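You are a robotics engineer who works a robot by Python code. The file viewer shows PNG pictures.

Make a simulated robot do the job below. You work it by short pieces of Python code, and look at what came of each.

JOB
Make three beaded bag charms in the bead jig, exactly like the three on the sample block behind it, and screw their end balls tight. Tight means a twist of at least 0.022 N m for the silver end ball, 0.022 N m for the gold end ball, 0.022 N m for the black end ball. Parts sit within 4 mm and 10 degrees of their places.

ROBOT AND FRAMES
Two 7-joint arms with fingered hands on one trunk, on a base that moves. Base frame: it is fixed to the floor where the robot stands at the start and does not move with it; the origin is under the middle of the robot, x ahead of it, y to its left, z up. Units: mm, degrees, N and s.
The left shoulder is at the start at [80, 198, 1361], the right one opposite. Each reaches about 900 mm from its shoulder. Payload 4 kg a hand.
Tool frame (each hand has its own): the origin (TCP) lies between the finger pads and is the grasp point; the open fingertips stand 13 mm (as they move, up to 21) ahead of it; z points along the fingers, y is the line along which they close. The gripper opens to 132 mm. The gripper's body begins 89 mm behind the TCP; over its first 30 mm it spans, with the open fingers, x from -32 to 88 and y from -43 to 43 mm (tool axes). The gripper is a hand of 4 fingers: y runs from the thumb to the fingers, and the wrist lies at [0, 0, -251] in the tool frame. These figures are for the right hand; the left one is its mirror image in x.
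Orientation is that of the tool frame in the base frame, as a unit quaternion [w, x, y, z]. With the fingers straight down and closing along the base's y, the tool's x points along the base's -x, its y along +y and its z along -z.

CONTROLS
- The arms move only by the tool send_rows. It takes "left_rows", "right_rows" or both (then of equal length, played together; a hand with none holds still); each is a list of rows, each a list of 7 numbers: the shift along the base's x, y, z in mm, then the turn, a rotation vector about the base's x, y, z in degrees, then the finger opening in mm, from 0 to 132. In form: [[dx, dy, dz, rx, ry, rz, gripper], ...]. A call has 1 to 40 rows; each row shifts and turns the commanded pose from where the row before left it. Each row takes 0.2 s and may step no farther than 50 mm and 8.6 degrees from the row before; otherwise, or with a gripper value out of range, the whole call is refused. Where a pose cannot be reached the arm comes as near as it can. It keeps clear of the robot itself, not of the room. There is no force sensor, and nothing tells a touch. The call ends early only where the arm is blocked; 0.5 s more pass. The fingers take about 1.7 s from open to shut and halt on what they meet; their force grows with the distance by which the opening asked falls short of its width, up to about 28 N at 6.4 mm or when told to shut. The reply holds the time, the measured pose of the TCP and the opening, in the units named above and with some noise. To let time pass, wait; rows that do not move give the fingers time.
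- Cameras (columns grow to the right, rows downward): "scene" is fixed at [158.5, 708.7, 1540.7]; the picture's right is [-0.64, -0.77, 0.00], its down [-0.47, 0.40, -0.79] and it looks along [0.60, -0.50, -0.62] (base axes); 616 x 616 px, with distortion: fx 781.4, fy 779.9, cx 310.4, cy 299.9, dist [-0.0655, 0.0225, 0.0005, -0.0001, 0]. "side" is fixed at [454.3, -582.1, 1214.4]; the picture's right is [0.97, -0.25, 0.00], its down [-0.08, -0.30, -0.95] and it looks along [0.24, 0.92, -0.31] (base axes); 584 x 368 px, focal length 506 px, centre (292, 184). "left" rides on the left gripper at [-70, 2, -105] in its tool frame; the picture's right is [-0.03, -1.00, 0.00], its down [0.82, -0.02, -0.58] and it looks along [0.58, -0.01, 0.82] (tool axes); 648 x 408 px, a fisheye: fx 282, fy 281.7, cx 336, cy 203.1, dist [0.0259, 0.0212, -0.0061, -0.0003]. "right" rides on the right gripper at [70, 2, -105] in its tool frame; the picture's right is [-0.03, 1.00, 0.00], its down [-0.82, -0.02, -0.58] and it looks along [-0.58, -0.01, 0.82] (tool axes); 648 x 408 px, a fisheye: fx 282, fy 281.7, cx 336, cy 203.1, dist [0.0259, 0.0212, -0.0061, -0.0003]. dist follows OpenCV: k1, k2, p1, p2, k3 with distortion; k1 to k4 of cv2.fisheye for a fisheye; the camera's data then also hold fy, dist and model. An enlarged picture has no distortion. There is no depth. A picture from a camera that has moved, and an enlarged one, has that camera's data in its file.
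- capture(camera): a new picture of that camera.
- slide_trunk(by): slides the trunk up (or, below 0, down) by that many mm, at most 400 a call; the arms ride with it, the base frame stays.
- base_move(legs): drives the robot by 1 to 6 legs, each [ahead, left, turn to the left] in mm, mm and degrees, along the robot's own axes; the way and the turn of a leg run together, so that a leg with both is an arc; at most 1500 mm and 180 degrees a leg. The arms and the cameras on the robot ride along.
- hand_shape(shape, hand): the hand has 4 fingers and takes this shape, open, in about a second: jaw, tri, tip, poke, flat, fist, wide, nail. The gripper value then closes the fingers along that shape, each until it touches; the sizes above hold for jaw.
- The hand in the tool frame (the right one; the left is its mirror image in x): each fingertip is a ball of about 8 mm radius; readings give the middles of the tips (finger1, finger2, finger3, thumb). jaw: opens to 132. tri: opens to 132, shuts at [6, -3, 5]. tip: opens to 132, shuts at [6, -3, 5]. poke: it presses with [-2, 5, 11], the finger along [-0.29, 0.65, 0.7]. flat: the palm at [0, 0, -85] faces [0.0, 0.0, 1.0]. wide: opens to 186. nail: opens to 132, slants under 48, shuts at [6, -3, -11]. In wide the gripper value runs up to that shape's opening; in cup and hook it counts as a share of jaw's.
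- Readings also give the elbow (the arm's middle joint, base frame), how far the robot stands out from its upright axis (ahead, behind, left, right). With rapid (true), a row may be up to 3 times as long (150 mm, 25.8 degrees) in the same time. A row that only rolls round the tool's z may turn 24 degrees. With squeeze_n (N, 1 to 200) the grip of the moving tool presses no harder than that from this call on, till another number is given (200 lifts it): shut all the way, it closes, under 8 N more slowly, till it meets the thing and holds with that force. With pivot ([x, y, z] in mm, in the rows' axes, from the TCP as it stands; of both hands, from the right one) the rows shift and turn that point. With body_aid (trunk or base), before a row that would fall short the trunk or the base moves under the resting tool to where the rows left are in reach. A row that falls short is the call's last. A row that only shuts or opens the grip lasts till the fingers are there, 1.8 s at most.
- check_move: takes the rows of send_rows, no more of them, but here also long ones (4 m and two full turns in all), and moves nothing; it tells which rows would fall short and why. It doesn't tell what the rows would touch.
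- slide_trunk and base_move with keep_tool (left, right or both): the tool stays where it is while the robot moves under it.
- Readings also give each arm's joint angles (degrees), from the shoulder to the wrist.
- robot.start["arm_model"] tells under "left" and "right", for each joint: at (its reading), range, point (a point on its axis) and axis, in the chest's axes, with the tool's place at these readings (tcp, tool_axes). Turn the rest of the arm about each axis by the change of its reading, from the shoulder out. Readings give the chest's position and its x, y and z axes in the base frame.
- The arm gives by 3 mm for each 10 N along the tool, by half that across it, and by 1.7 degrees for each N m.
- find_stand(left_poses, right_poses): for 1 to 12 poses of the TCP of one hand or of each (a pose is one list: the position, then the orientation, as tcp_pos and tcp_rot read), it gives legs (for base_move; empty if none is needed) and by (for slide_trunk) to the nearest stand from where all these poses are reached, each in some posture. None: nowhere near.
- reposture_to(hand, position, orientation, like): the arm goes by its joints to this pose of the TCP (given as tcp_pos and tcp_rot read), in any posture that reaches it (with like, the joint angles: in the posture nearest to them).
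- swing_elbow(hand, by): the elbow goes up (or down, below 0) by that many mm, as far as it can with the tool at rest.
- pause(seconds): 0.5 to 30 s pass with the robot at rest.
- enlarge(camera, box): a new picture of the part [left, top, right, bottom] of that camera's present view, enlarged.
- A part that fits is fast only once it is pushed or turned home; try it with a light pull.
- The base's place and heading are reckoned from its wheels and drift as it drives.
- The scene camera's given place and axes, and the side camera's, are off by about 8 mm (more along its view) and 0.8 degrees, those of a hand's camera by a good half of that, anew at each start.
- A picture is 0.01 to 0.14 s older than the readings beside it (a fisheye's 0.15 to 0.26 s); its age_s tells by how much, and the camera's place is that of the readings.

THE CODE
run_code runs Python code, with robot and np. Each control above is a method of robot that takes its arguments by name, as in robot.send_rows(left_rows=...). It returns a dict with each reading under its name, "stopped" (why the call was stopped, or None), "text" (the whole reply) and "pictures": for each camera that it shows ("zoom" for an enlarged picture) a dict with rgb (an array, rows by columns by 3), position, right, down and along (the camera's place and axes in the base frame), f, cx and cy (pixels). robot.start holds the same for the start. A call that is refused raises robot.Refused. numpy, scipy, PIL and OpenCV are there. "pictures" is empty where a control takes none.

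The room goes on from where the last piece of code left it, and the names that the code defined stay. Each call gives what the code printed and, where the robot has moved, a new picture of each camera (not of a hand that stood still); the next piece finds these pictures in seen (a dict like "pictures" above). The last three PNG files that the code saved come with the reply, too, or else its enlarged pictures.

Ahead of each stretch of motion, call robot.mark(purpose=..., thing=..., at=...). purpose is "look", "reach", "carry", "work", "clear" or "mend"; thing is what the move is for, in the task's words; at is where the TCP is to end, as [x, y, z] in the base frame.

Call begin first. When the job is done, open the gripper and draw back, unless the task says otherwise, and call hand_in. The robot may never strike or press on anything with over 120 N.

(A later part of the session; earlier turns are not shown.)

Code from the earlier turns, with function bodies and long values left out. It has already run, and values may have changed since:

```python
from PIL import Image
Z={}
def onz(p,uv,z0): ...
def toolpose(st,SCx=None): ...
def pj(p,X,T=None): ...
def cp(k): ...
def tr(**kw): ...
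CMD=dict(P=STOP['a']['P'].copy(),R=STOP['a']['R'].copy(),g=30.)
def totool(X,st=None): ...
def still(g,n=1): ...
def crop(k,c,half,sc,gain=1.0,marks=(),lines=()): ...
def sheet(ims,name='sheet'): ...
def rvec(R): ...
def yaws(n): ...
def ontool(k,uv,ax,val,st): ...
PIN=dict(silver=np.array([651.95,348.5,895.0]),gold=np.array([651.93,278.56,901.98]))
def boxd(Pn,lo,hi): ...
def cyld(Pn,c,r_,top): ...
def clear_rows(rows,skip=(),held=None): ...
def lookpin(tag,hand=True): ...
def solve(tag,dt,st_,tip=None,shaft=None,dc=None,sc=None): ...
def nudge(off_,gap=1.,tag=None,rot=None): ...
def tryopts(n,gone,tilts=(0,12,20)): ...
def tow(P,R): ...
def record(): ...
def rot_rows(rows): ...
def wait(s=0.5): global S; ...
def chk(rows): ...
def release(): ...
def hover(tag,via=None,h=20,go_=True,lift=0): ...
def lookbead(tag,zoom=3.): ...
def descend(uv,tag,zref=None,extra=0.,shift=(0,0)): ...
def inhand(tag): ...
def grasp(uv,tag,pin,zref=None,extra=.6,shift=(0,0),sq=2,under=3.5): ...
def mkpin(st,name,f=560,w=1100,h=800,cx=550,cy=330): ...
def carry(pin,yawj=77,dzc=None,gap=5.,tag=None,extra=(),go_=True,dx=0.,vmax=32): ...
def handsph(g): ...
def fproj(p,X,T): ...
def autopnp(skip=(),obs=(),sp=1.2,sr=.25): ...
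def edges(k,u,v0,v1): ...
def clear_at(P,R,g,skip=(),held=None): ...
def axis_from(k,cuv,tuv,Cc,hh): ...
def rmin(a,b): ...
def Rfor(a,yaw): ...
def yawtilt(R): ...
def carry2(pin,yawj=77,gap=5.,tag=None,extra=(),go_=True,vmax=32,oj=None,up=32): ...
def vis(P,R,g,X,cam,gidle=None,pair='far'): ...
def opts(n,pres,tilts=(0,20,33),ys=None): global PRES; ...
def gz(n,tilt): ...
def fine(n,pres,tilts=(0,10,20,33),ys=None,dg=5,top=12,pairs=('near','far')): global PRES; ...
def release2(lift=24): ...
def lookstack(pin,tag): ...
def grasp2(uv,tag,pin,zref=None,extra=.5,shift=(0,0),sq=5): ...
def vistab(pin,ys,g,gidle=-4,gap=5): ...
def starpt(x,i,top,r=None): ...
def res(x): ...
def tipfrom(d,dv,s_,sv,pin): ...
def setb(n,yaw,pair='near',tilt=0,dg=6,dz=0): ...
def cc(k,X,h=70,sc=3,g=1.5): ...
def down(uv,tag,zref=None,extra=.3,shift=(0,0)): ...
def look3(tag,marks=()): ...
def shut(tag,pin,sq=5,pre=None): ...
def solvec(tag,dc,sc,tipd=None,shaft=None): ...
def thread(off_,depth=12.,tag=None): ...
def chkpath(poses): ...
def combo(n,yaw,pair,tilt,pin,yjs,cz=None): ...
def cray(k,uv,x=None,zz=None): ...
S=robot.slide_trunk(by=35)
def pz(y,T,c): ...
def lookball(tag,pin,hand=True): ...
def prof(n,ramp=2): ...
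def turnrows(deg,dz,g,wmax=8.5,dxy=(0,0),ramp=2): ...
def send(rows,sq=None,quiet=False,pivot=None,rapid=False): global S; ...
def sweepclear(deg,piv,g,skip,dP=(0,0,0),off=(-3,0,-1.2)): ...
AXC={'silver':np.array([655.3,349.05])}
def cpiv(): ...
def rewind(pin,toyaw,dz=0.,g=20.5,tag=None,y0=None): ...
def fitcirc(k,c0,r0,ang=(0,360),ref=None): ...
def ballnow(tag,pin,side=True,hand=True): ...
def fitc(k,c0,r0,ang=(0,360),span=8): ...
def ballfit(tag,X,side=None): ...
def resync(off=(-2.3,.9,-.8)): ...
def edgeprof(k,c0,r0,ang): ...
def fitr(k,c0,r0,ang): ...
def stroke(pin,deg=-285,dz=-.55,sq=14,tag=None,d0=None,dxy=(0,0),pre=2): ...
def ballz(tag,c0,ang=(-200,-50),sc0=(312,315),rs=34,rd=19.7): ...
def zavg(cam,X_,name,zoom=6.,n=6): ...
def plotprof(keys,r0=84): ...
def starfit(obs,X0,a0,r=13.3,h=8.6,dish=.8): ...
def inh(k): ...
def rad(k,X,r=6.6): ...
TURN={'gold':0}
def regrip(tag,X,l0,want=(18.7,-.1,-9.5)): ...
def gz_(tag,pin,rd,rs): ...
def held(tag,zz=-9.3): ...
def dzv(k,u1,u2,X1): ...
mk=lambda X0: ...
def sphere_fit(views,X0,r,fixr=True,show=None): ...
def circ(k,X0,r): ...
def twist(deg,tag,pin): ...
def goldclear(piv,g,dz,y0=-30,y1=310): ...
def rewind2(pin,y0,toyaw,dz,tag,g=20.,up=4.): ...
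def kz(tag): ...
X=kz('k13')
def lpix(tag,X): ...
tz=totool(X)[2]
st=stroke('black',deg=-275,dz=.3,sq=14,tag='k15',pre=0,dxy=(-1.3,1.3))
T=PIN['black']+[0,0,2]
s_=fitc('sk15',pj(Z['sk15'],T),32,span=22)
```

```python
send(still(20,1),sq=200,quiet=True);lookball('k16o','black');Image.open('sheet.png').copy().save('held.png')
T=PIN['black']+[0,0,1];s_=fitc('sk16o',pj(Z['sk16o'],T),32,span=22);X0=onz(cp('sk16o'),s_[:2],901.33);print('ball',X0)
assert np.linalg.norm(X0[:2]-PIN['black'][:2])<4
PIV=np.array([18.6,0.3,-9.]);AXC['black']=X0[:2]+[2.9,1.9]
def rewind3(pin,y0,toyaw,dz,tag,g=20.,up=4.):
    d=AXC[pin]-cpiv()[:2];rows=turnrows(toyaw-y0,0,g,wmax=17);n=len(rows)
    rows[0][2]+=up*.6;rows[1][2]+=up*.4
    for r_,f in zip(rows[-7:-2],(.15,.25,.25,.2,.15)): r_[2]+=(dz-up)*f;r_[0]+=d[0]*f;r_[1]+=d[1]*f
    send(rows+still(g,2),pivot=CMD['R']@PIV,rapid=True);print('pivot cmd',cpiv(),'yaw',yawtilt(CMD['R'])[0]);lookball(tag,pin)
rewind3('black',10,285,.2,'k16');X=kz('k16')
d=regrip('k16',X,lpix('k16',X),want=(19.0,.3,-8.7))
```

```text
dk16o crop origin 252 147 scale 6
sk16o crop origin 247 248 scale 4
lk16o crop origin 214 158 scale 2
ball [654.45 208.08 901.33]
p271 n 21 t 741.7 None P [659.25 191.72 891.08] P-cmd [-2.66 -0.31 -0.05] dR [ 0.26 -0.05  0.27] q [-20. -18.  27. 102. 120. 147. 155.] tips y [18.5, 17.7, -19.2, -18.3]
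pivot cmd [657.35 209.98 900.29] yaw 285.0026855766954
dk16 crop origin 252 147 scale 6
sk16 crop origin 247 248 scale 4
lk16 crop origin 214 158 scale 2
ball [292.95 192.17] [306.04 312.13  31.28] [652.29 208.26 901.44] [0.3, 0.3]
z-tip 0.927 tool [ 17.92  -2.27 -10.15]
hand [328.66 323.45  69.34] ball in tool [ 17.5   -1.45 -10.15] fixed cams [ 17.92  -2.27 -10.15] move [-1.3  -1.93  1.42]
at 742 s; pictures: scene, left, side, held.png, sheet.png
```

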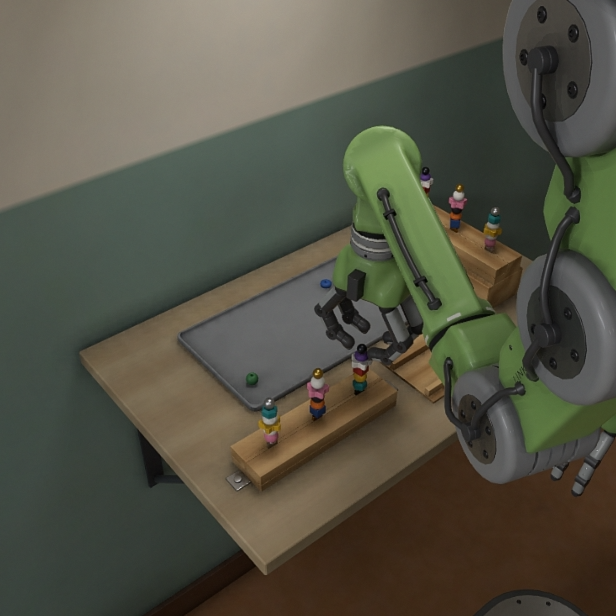

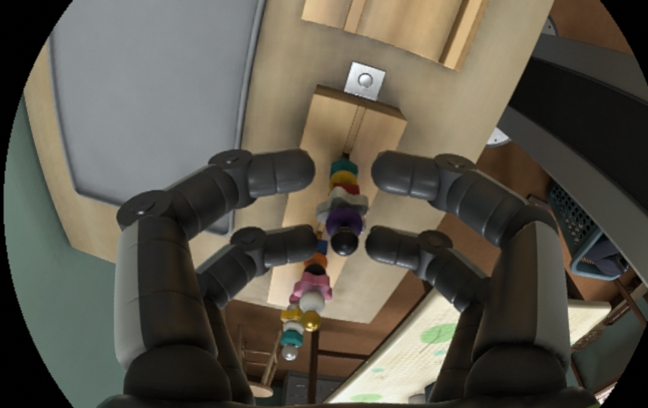

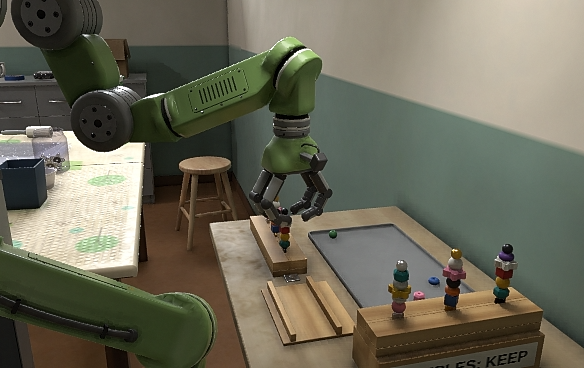

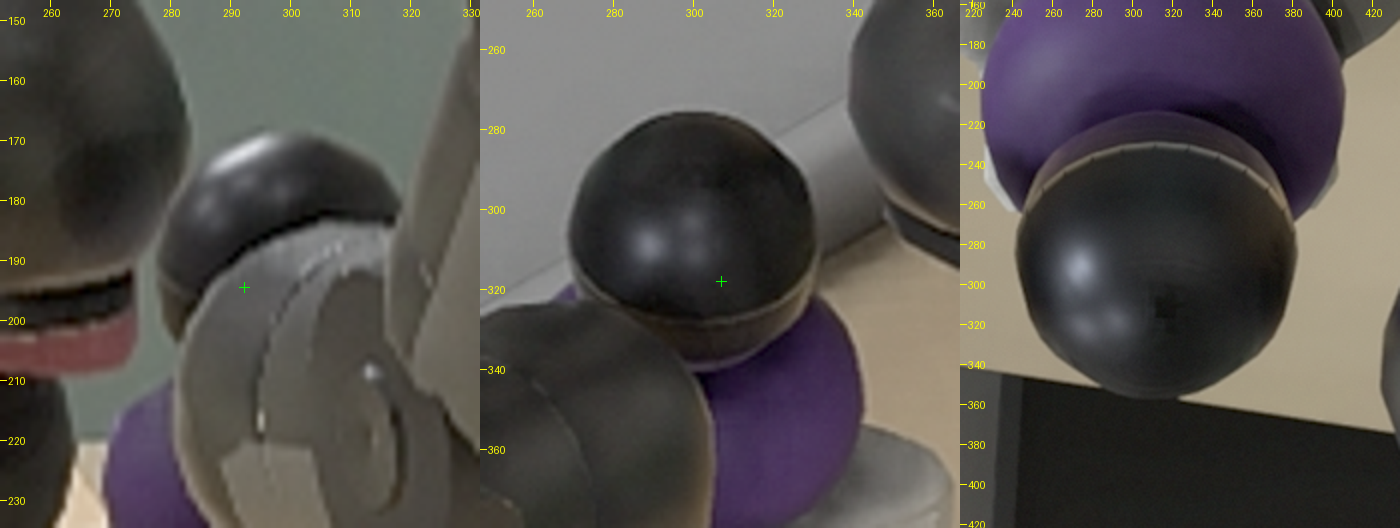

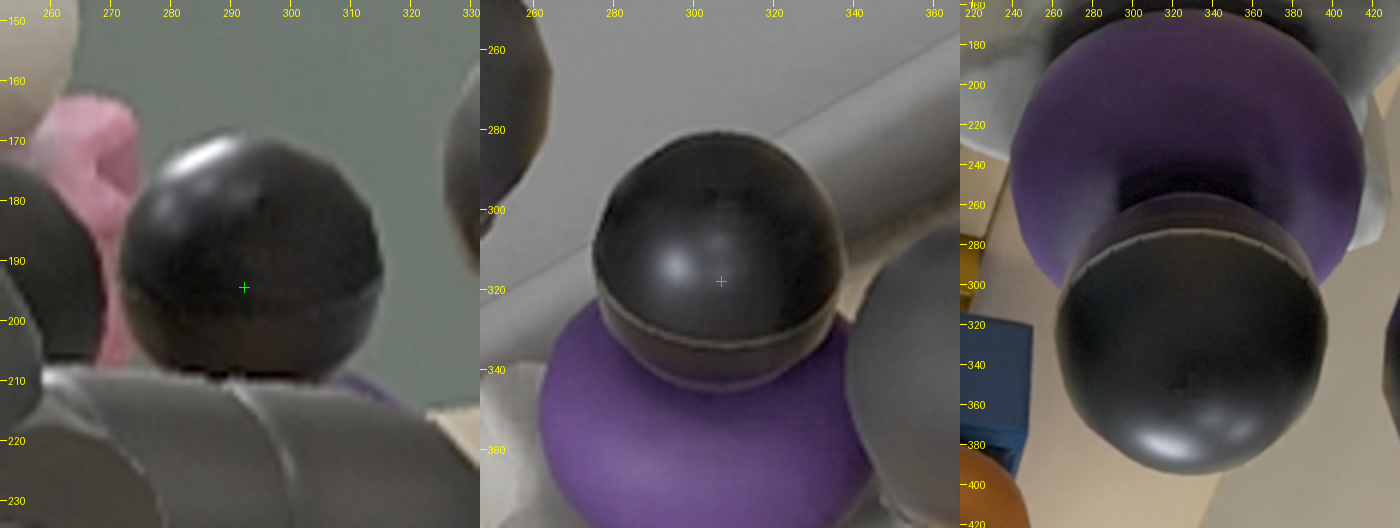

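```python
def kz2(tag,rs=32.05,rd=22.4,ang=(-200,25)):
    T=PIN['black']+[0,0,1.5];s_=fitc('s'+tag,pj(Z['s'+tag],T),32,span=18)
    s2=fitr('s'+tag,s_[:2],rs,(-215,15));X0=onz(cp('s'+tag),s2[:2],T[2])
    cd=fitc('d'+tag,pj(Z['d'+tag],X0),rd,ang,span=10);cd=fitr('d'+tag,cd[:2],rd,ang)
    X_,e=tr(**{'d'+tag:cd,'s'+tag:s2[:2]});print(tag,np.round(cd,2),np.round(s2,2),np.round(X_,2),e,'z-tip',round(X_[2]-PIN['black'][2],3));return X_
for t in ['k3','k6','k10','k13','k16']: kz2(t)
for i in range(3):
    lookball('k16r%d'%i,'black',hand=False);kz2('k16r%d'%i)
```

```text
k3 [292.83 186.02] [306.37 306.73] [652.21 208.43 903.18] [0.2, 0.2] z-tip 2.675
k6 [301.33 186.69] [298.03 301.81] [654.71 208.42 902.76] [0.2, 0.2] z-tip 2.251
k10 [293.26 188.87] [305.63 309.71] [652.34 208.46 902.29] [0.2, 0.2] z-tip 1.784
k13 [292.07 190.7 ] [307.24 312.13] [651.96 208.33 901.82] [0.2, 0.2] z-tip 1.31
k16 [292.92 192.23] [306.39 312.95] [652.22 208.28 901.36] [0.2, 0.2] z-tip 0.854
dk16r0 crop origin 252 147 scale 6
sk16r0 crop origin 247 248 scale 4
k16r0 [292.97 192.18] [306.38 312.94] [652.23 208.29 901.37] [0.2, 0.2] z-tip 0.861
dk16r1 crop origin 252 147 scale 6
sk16r1 crop origin 247 248 scale 4
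k16r1 [292.92 192.2 ] [306.37 312.94] [652.22 208.29 901.37] [0.2, 0.2] z-tip 0.86
dk16r2 crop origin 252 147 scale 6
sk16r2 crop origin 247 248 scale 4
k16r2 [292.91 192.14] [306.43 312.94] [652.21 208.29 901.38] [0.2, 0.2] z-tip 0.875
at 742 s; pictures: sheet.png
```

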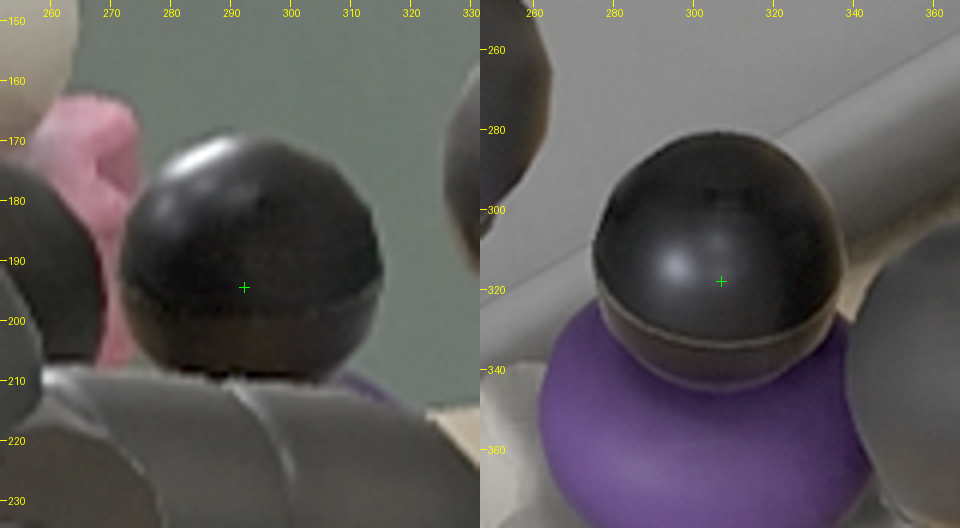

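```python
sheet([crop('d'+t,(292,190),(46,40),4,1.5) for t in ['k6','k8','k10','k16']])
```

```text
dk6 crop origin 246 150 scale 4
dk8 crop origin 246 150 scale 4
dk10 crop origin 246 150 scale 4
dk16 crop origin 246 150 scale 4
at 742 s; pictures: sheet.png
```

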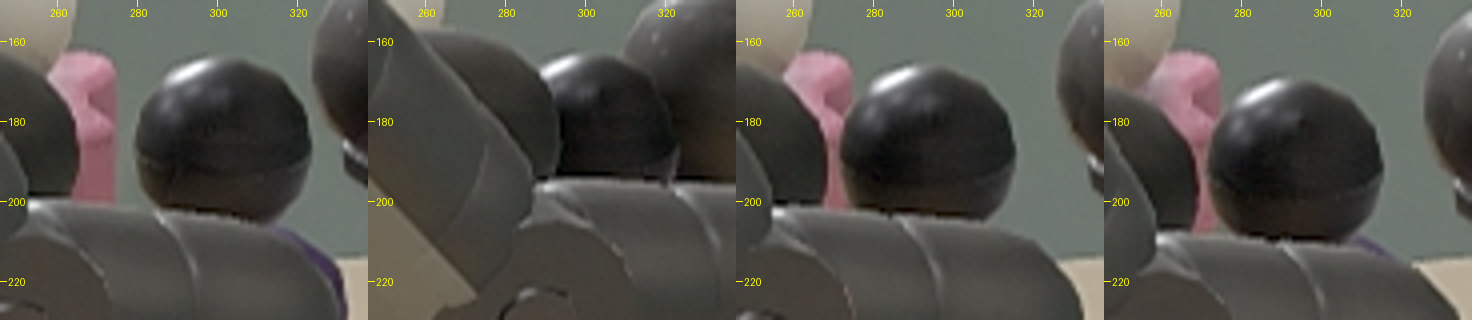

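```python
send([[-1.5,-1.2,1.2,0,0,0,20]]+still(20,1));lookball('k17','black')
l_=fitc('lk17',(312,322),69.5,span=25);print(l_,cray('lk17',l_[:2],zz=-9.))
if 314<l_[1]<333 and 295<l_[0]<325:
    Image.open('sheet.png').copy().save('held.png')
    send(still(0,5),sq=14);lookball('k18','black');c=held('k18')
    T=PIN['black']+[0,0,1];s_=fitc('sk18',pj(Z['sk18'],T),32,span=22);X0=onz(cp('sk18'),s_[:2],901.37);print(X0,cpiv())
```

```text
p272 n 2 t 742.2 None P [656.67 190.62 893.35] P-cmd [-3.74 -0.2   1.02] dR [0.28 0.   0.06] q [-20. -18.  28. 103. 119. 148. 154.] tips y [18.5, 17.7, -19.2, -18.3]
dk17 crop origin 252 147 scale 6
sk17 crop origin 247 248 scale 4
lk17 crop origin 214 158 scale 2
[328.24 327.98  69.16] [19.15 -1.5  -9.  ]
at 742 s; pictures: scene, side, sheet.png
```

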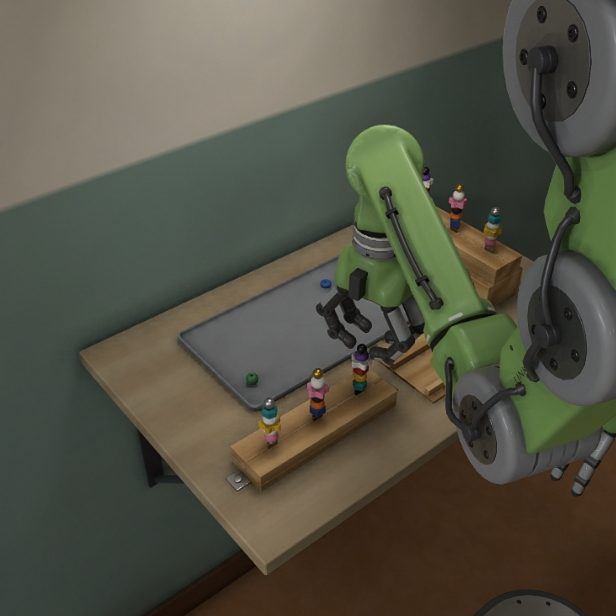

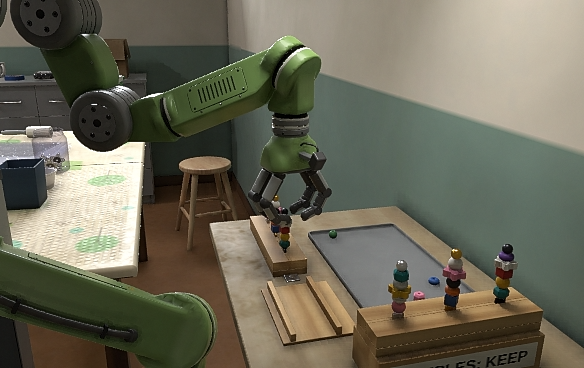

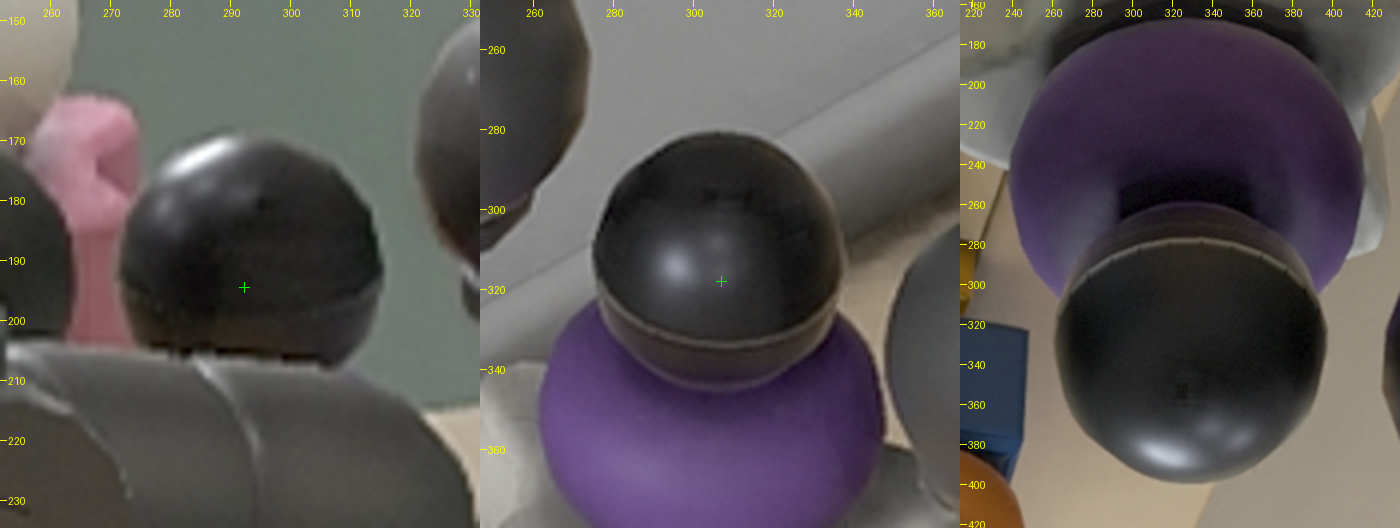

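```python
import time
time.sleep(.6)
lookball('k17b','black')
l_=fitc('lk17b',(315,325),69.5,span=25);print(l_,cray('lk17b',l_[:2],zz=-9.))
```

```text
dk17b crop origin 252 147 scale 6
sk17b crop origin 247 248 scale 4
lk17b crop origin 214 158 scale 2
[328.4  327.96  69.06] [19.15 -1.51 -9.  ]
at 742 s; pictures: sheet.png
```

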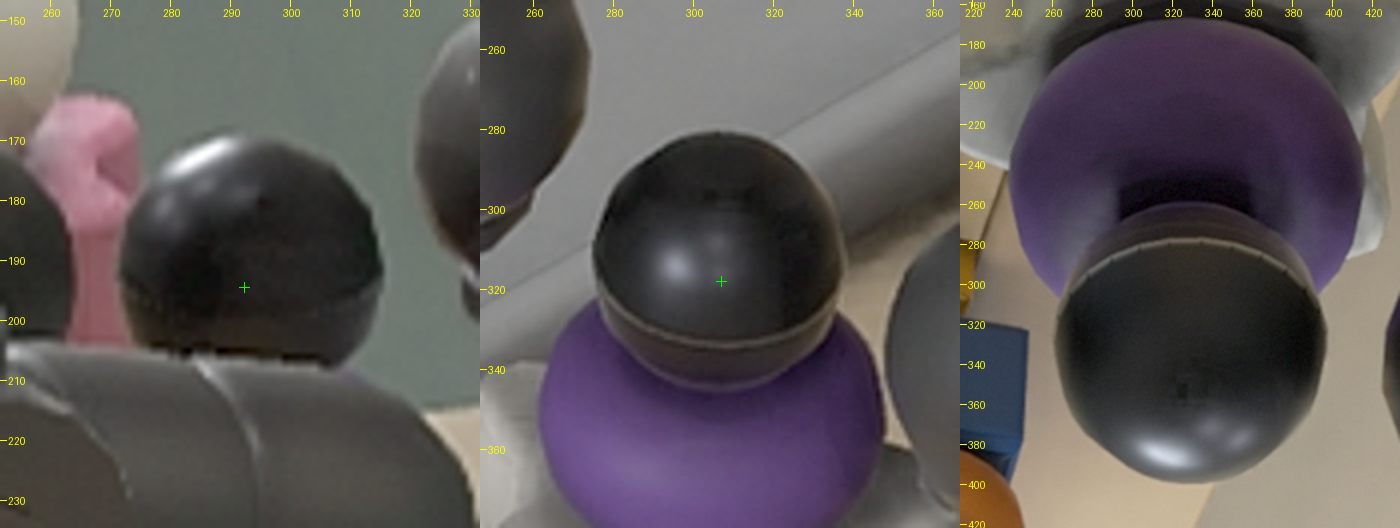

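```python
send(still(20,2));lookball('k17c','black')
l_=fitc('lk17c',(315,325),69.5,span=25);print(l_,cray('lk17c',l_[:2],zz=-9.))
```

```text
p273 n 2 t 742.7 None P [656.68 190.48 893.33] P-cmd [-3.73 -0.34  1.  ] dR [0.24 0.04 0.07] q [-20. -18.  28. 102. 119. 148. 154.] tips y [18.5, 17.7, -19.2, -18.3]
dk17c crop origin 252 147 scale 6
sk17c crop origin 247 248 scale 4
lk17c crop origin 214 158 scale 2
[309.32 319.62  68.06] [18.13  0.31 -9.  ]
at 743 s; pictures: scene, side, sheet.png
```

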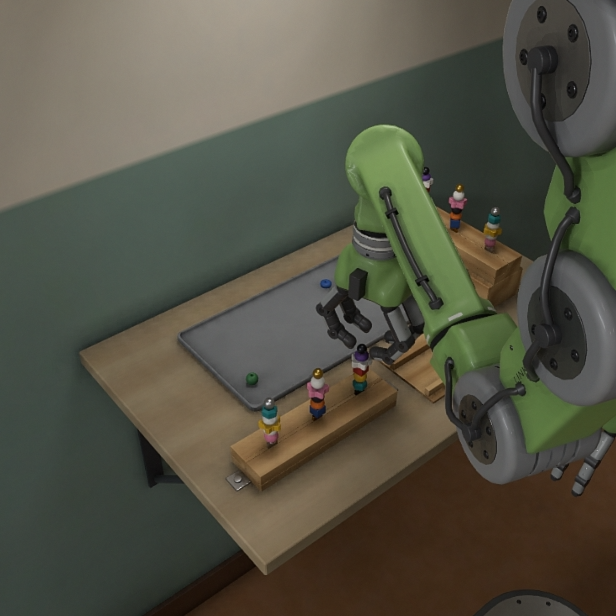

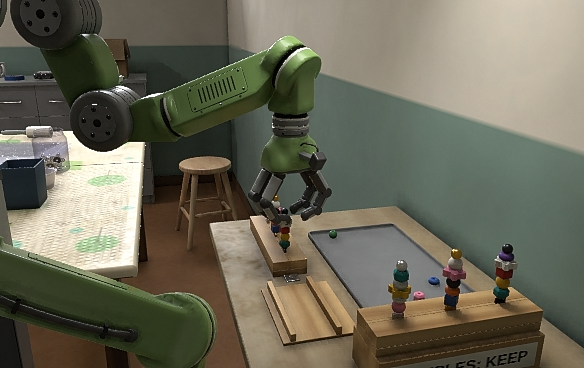

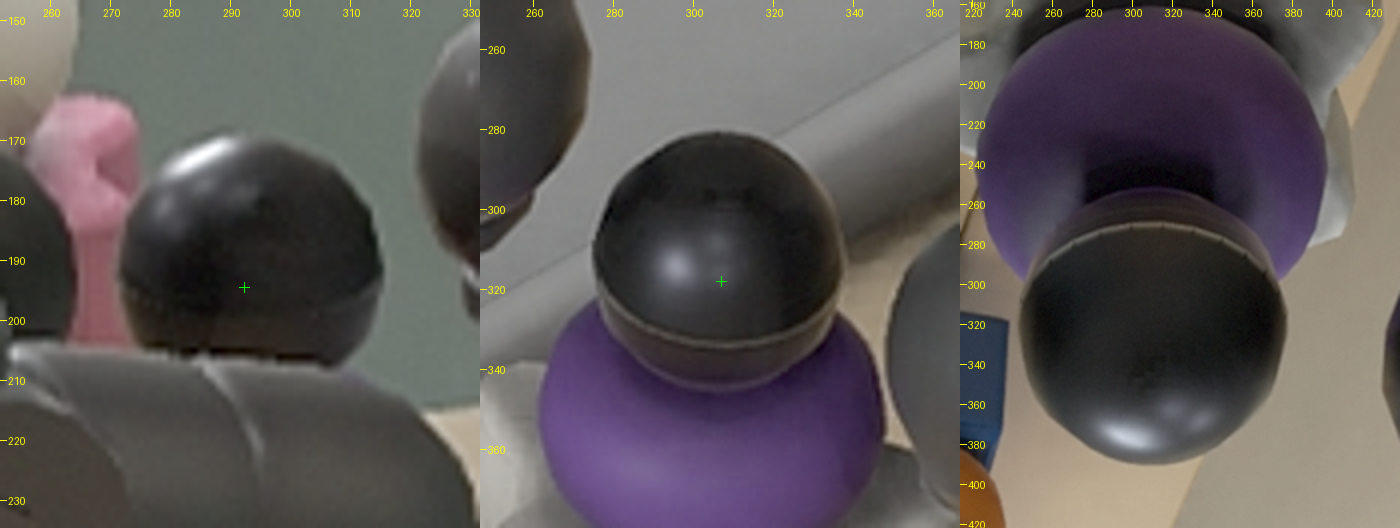

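```python
send(still(0,6),sq=18);lookball('k18','black');c=held('k18')
T=PIN['black']+[0,0,1];s_=fitc('sk18',pj(Z['sk18'],T),32,span=22);X0=onz(cp('sk18'),s_[:2],901.37);print(X0,cpiv())
```

```text
p274 n 6 t 745.1 None P [656.69 190.52 893.22] P-cmd [-3.72 -0.31  0.89] dR [0.22 0.04 0.06] q [-20. -18.  28. 102. 119. 148. 154.] tips y [3.2, 10.6, -12.0, -6.6]
dk18 crop origin 252 147 scale 6
sk18 crop origin 247 248 scale 4
lk18 crop origin 214 158 scale 2
held [314.8 328.2  69.4] [18.93 -0.22 -9.3 ]
[652.75 207.85 901.37] [655.85 208.78 901.49]
at 745 s; pictures: scene, left, side, sheet.png
```

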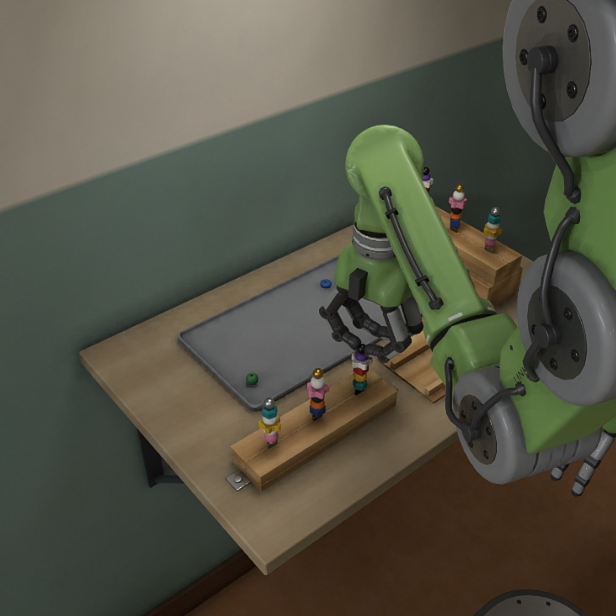

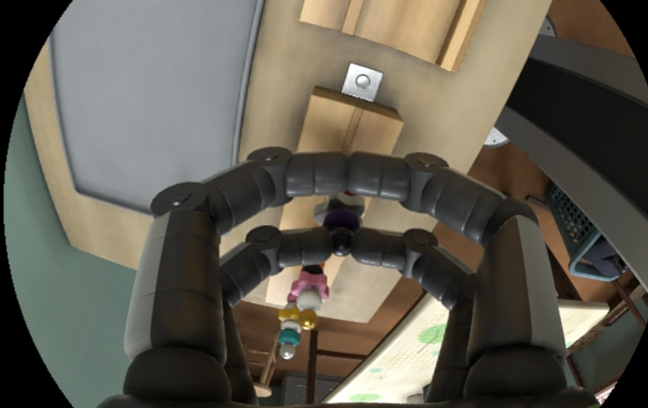

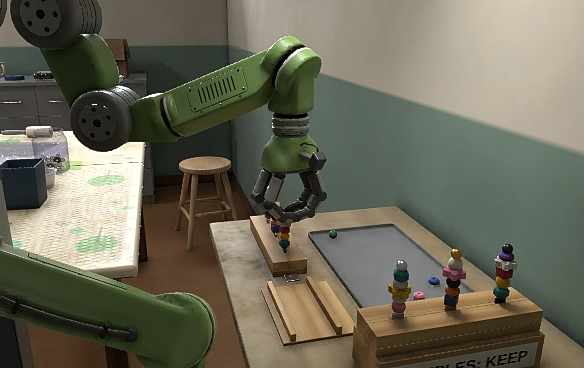

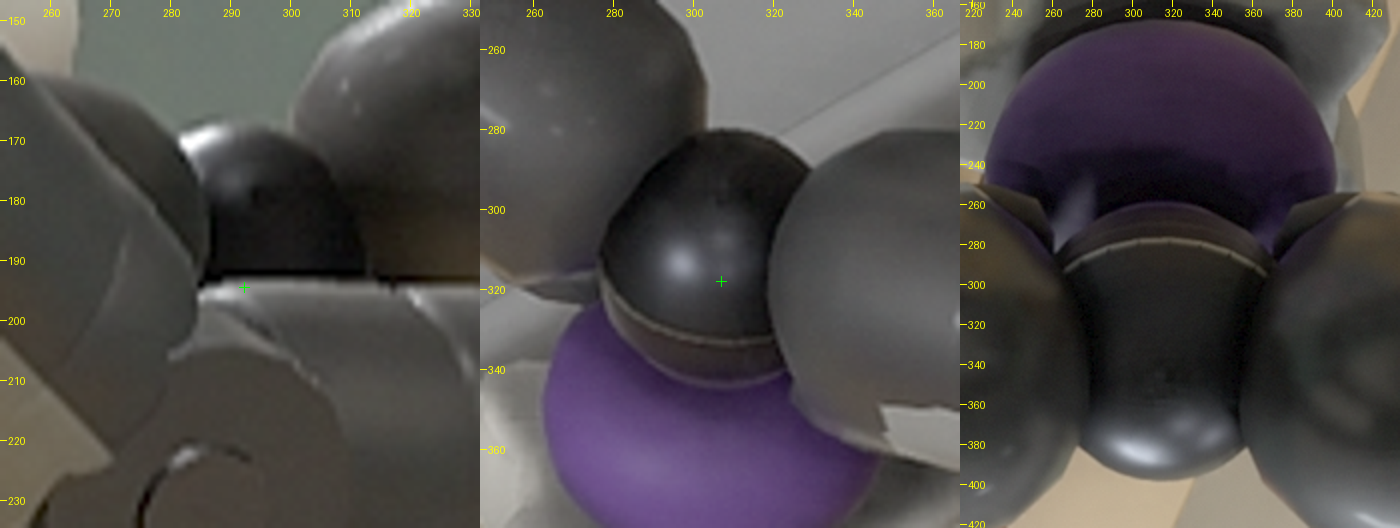

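```python
PIV=np.array([18.3,-.1,-9.])
st=stroke('black',deg=-225,dz=-.7,sq=18,tag='k19',pre=0,dxy=(-.3,.3));c=held('k19')
if not st: TURN['black']+=225
T=PIN['black']+[0,0,1];s_=fitc('sk19',pj(Z['sk19'],T),32,span=22);print(onz(cp('sk19'),s_[:2],901.),TURN)
```

```text
p275 n 31 t 751.4 None P [660.78 225.04 894.16] P-cmd [-3.44  0.49  2.53] dR [-0.41  0.34  0.38] q [-12. -39.  64.  77. 134. 130. -64.] tips y [3.2, 10.6, -11.3, -6.6]
pivot cmd [655.24 208.69 900.78] [[-17.7, 3.2, -12.4], [18.4, 10.6, -11.8], [17.6, -11.3, -12.2], [-17.2, -6.6, -12.5]] [291.1, 91.1, 1380.7]
dk19 crop origin 252 147 scale 6
sk19 crop origin 247 248 scale 4
lk19 crop origin 214 158 scale 2
held [314.4 330.3  69.6] [19.2 -0.2 -9.3]
[648.13 210.96 901.  ] {'gold': 1688, 'black': 1427}
at 751 s; pictures: scene, left, side, sheet.png, held.png
```

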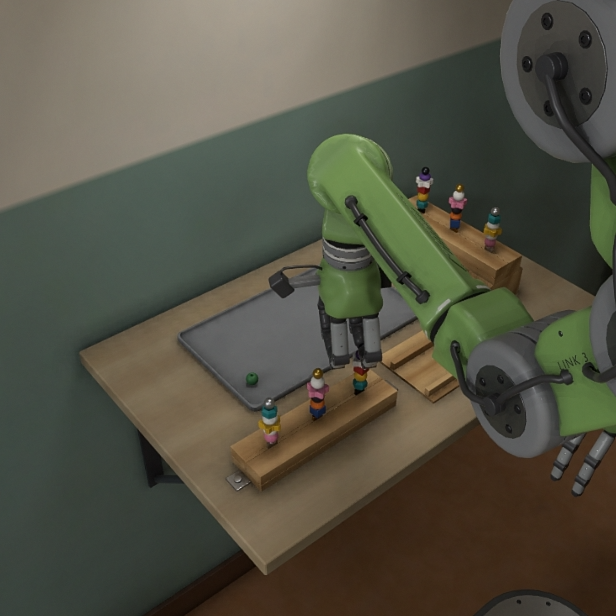

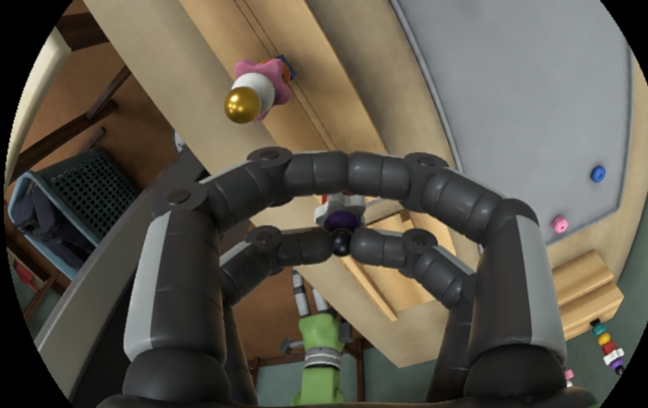

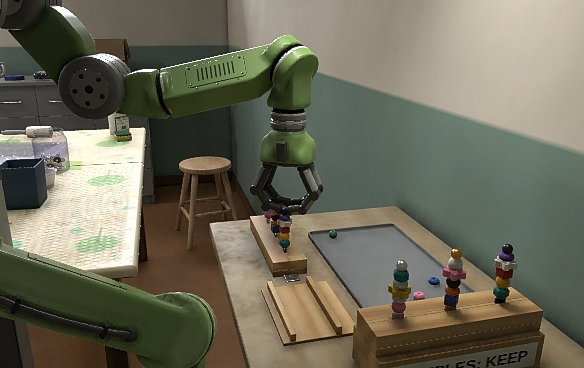

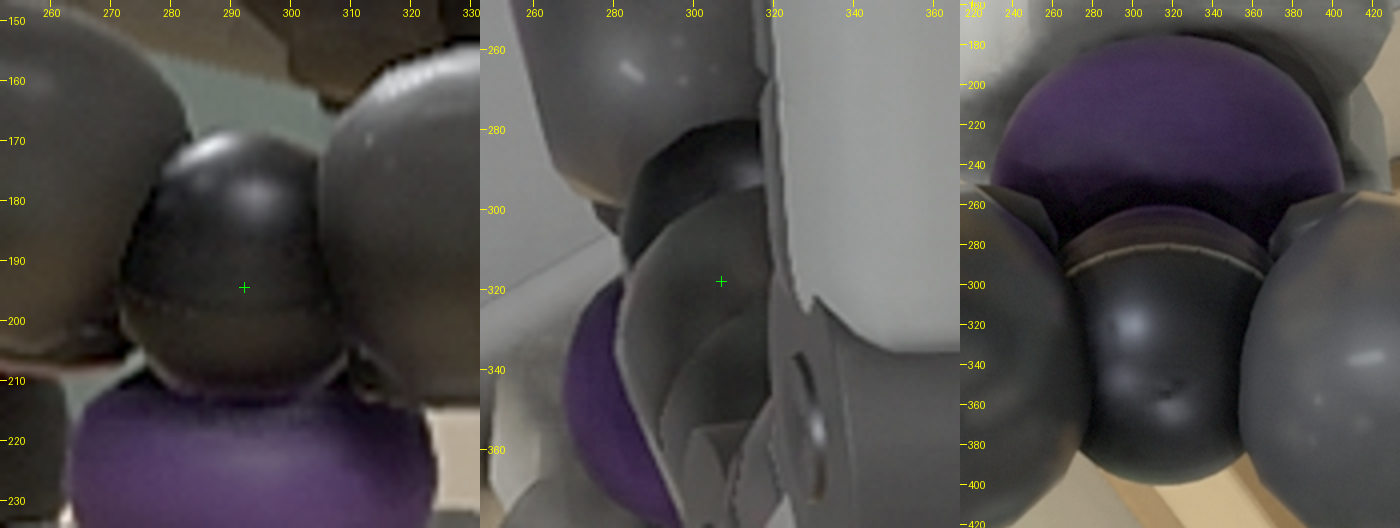

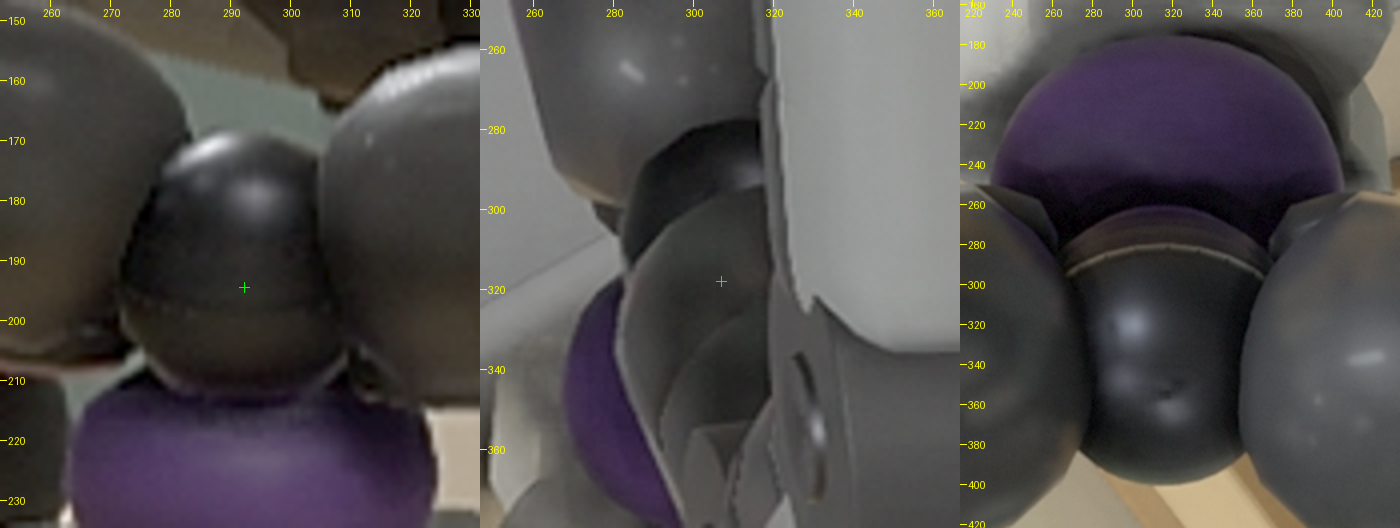

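```python
def twist2(deg,tag,pin,sq=22):
    send(turnrows(deg,0,0,wmax=6,ramp=1)+still(0,3),pivot=CMD['R']@PIV,sq=sq);lookball(tag,pin);print(S['left_fingertips'])
twist2(-20,'k20','black');c=held('k20');TURN['black']+=20
Image.open('sheet.png').copy().save('held.png')
sheet([crop('l'+t,(314,310),(70,70),5,2.) for t in ['k19','k20']])
```

```text
p276 n 8 t 753.1 None P [665.48 221.87 893.63] P-cmd [-3.63  1.36  2.  ] dR [-0.11  0.65  0.42] q [-13. -39.  67.  73. 134. 129. -83.] tips y [3.2, 9.8, -11.3, -6.6]
dk20 crop origin 252 147 scale 6
sk20 crop origin 247 248 scale 4
lk20 crop origin 214 158 scale 2
[[-17.7, 3.2, -12.4], [18.2, 9.8, -12.4], [17.6, -11.3, -12.2], [-17.2, -6.6, -12.5]]
held [315.6 331.3  69.8] [19.32 -0.32 -9.3 ]
lk19 crop origin 244 240 scale 5
lk20 crop origin 244 240 scale 5
at 753 s; pictures: scene, left, side, held.png, sheet.png
```

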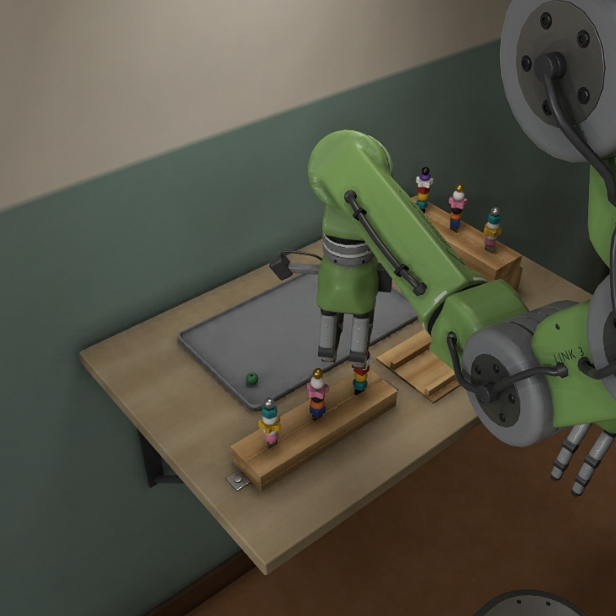

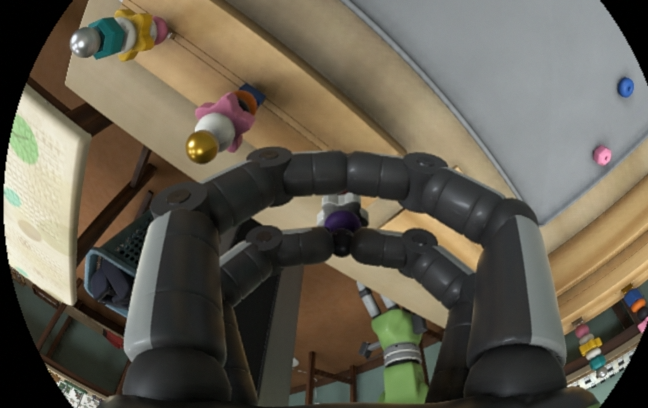

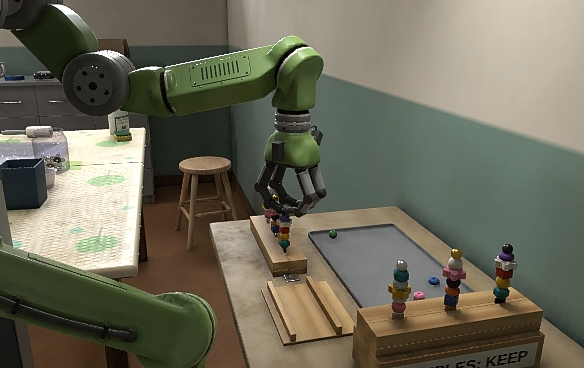

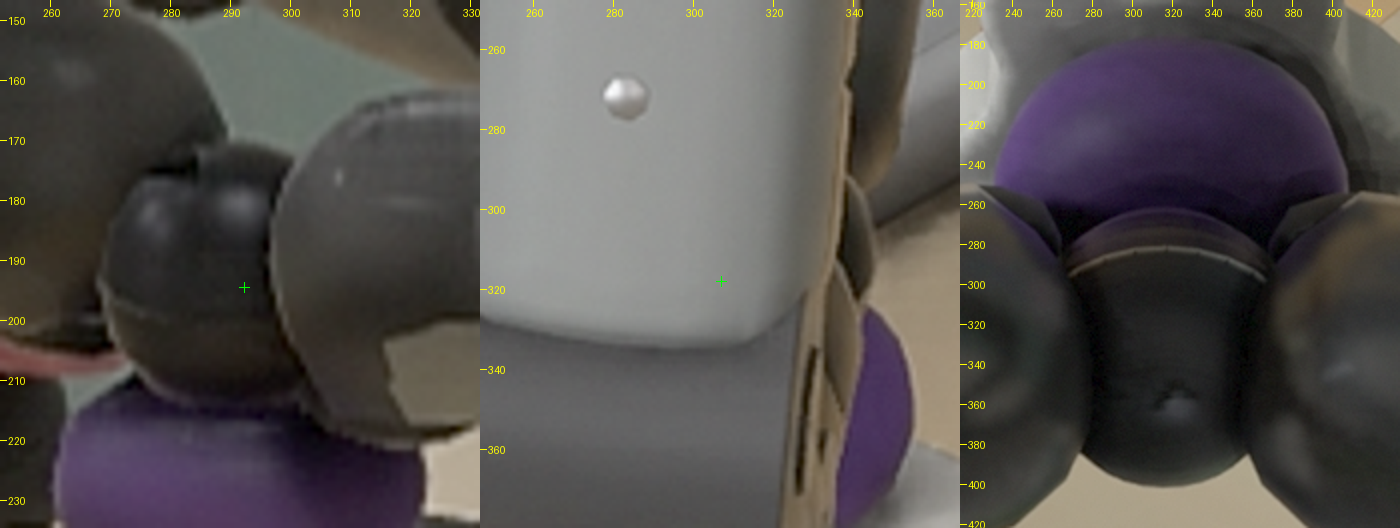

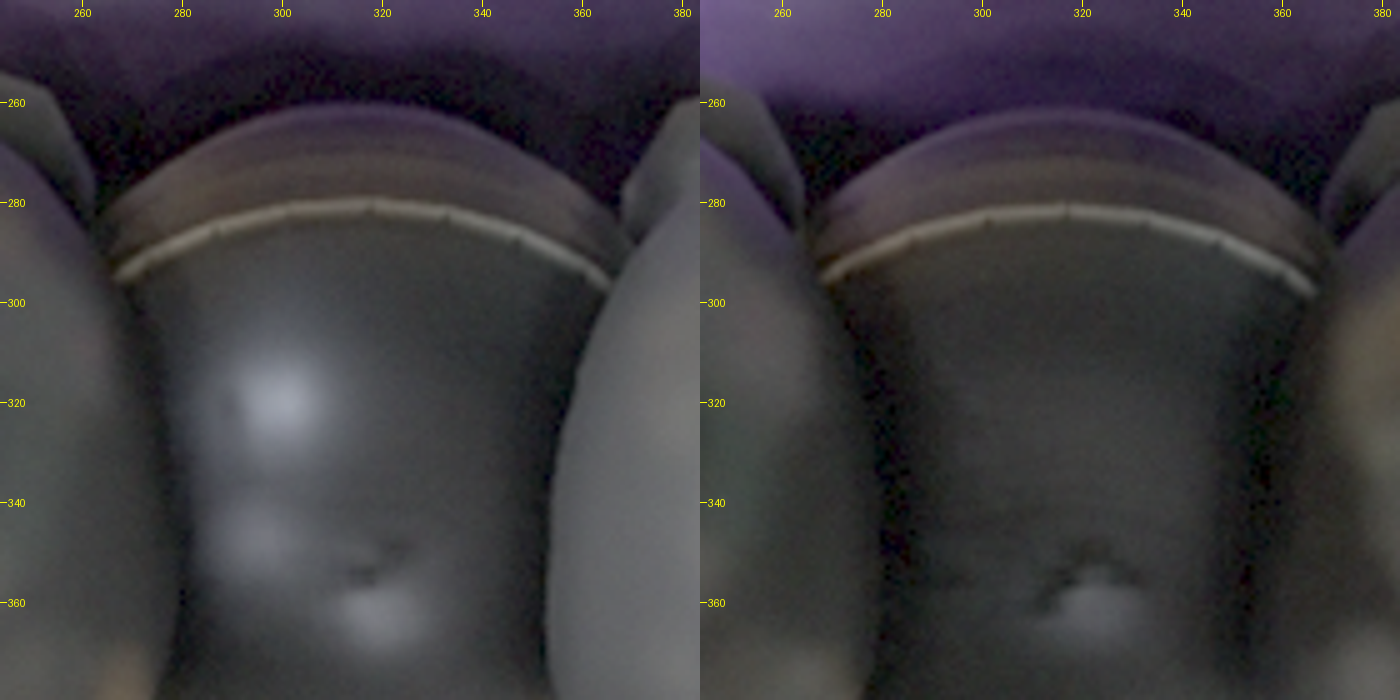

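```python
twist2(-20,'k21','black');c=held('k21');TURN['black']+=20
Image.open('sheet.png').copy().save('held.png')
sheet([crop('l'+t,(314,310),(70,70),5,2.) for t in ['k20','k21']])
```

```text
p277 n 8 t 754.8 None P [668.1  215.66 893.71] P-cmd [-4.22  0.6   2.08] dR [0.1  0.42 0.39] q [ -14.  -39.   70.   70.  135.  127. -101.] tips y [3.2, 9.8, -11.3, -6.6]
dk21 crop origin 252 147 scale 6
sk21 crop origin 247 248 scale 4
lk21 crop origin 214 158 scale 2
[[-17.7, 3.2, -12.4], [18.2, 9.8, -12.4], [17.6, -11.3, -12.2], [-17.2, -6.6, -12.5]]
held [315.7 332.6  68.9] [19.48 -0.33 -9.3 ]
lk20 crop origin 244 240 scale 5
lk21 crop origin 244 240 scale 5
at 755 s; pictures: scene, left, side, held.png, sheet.png
```

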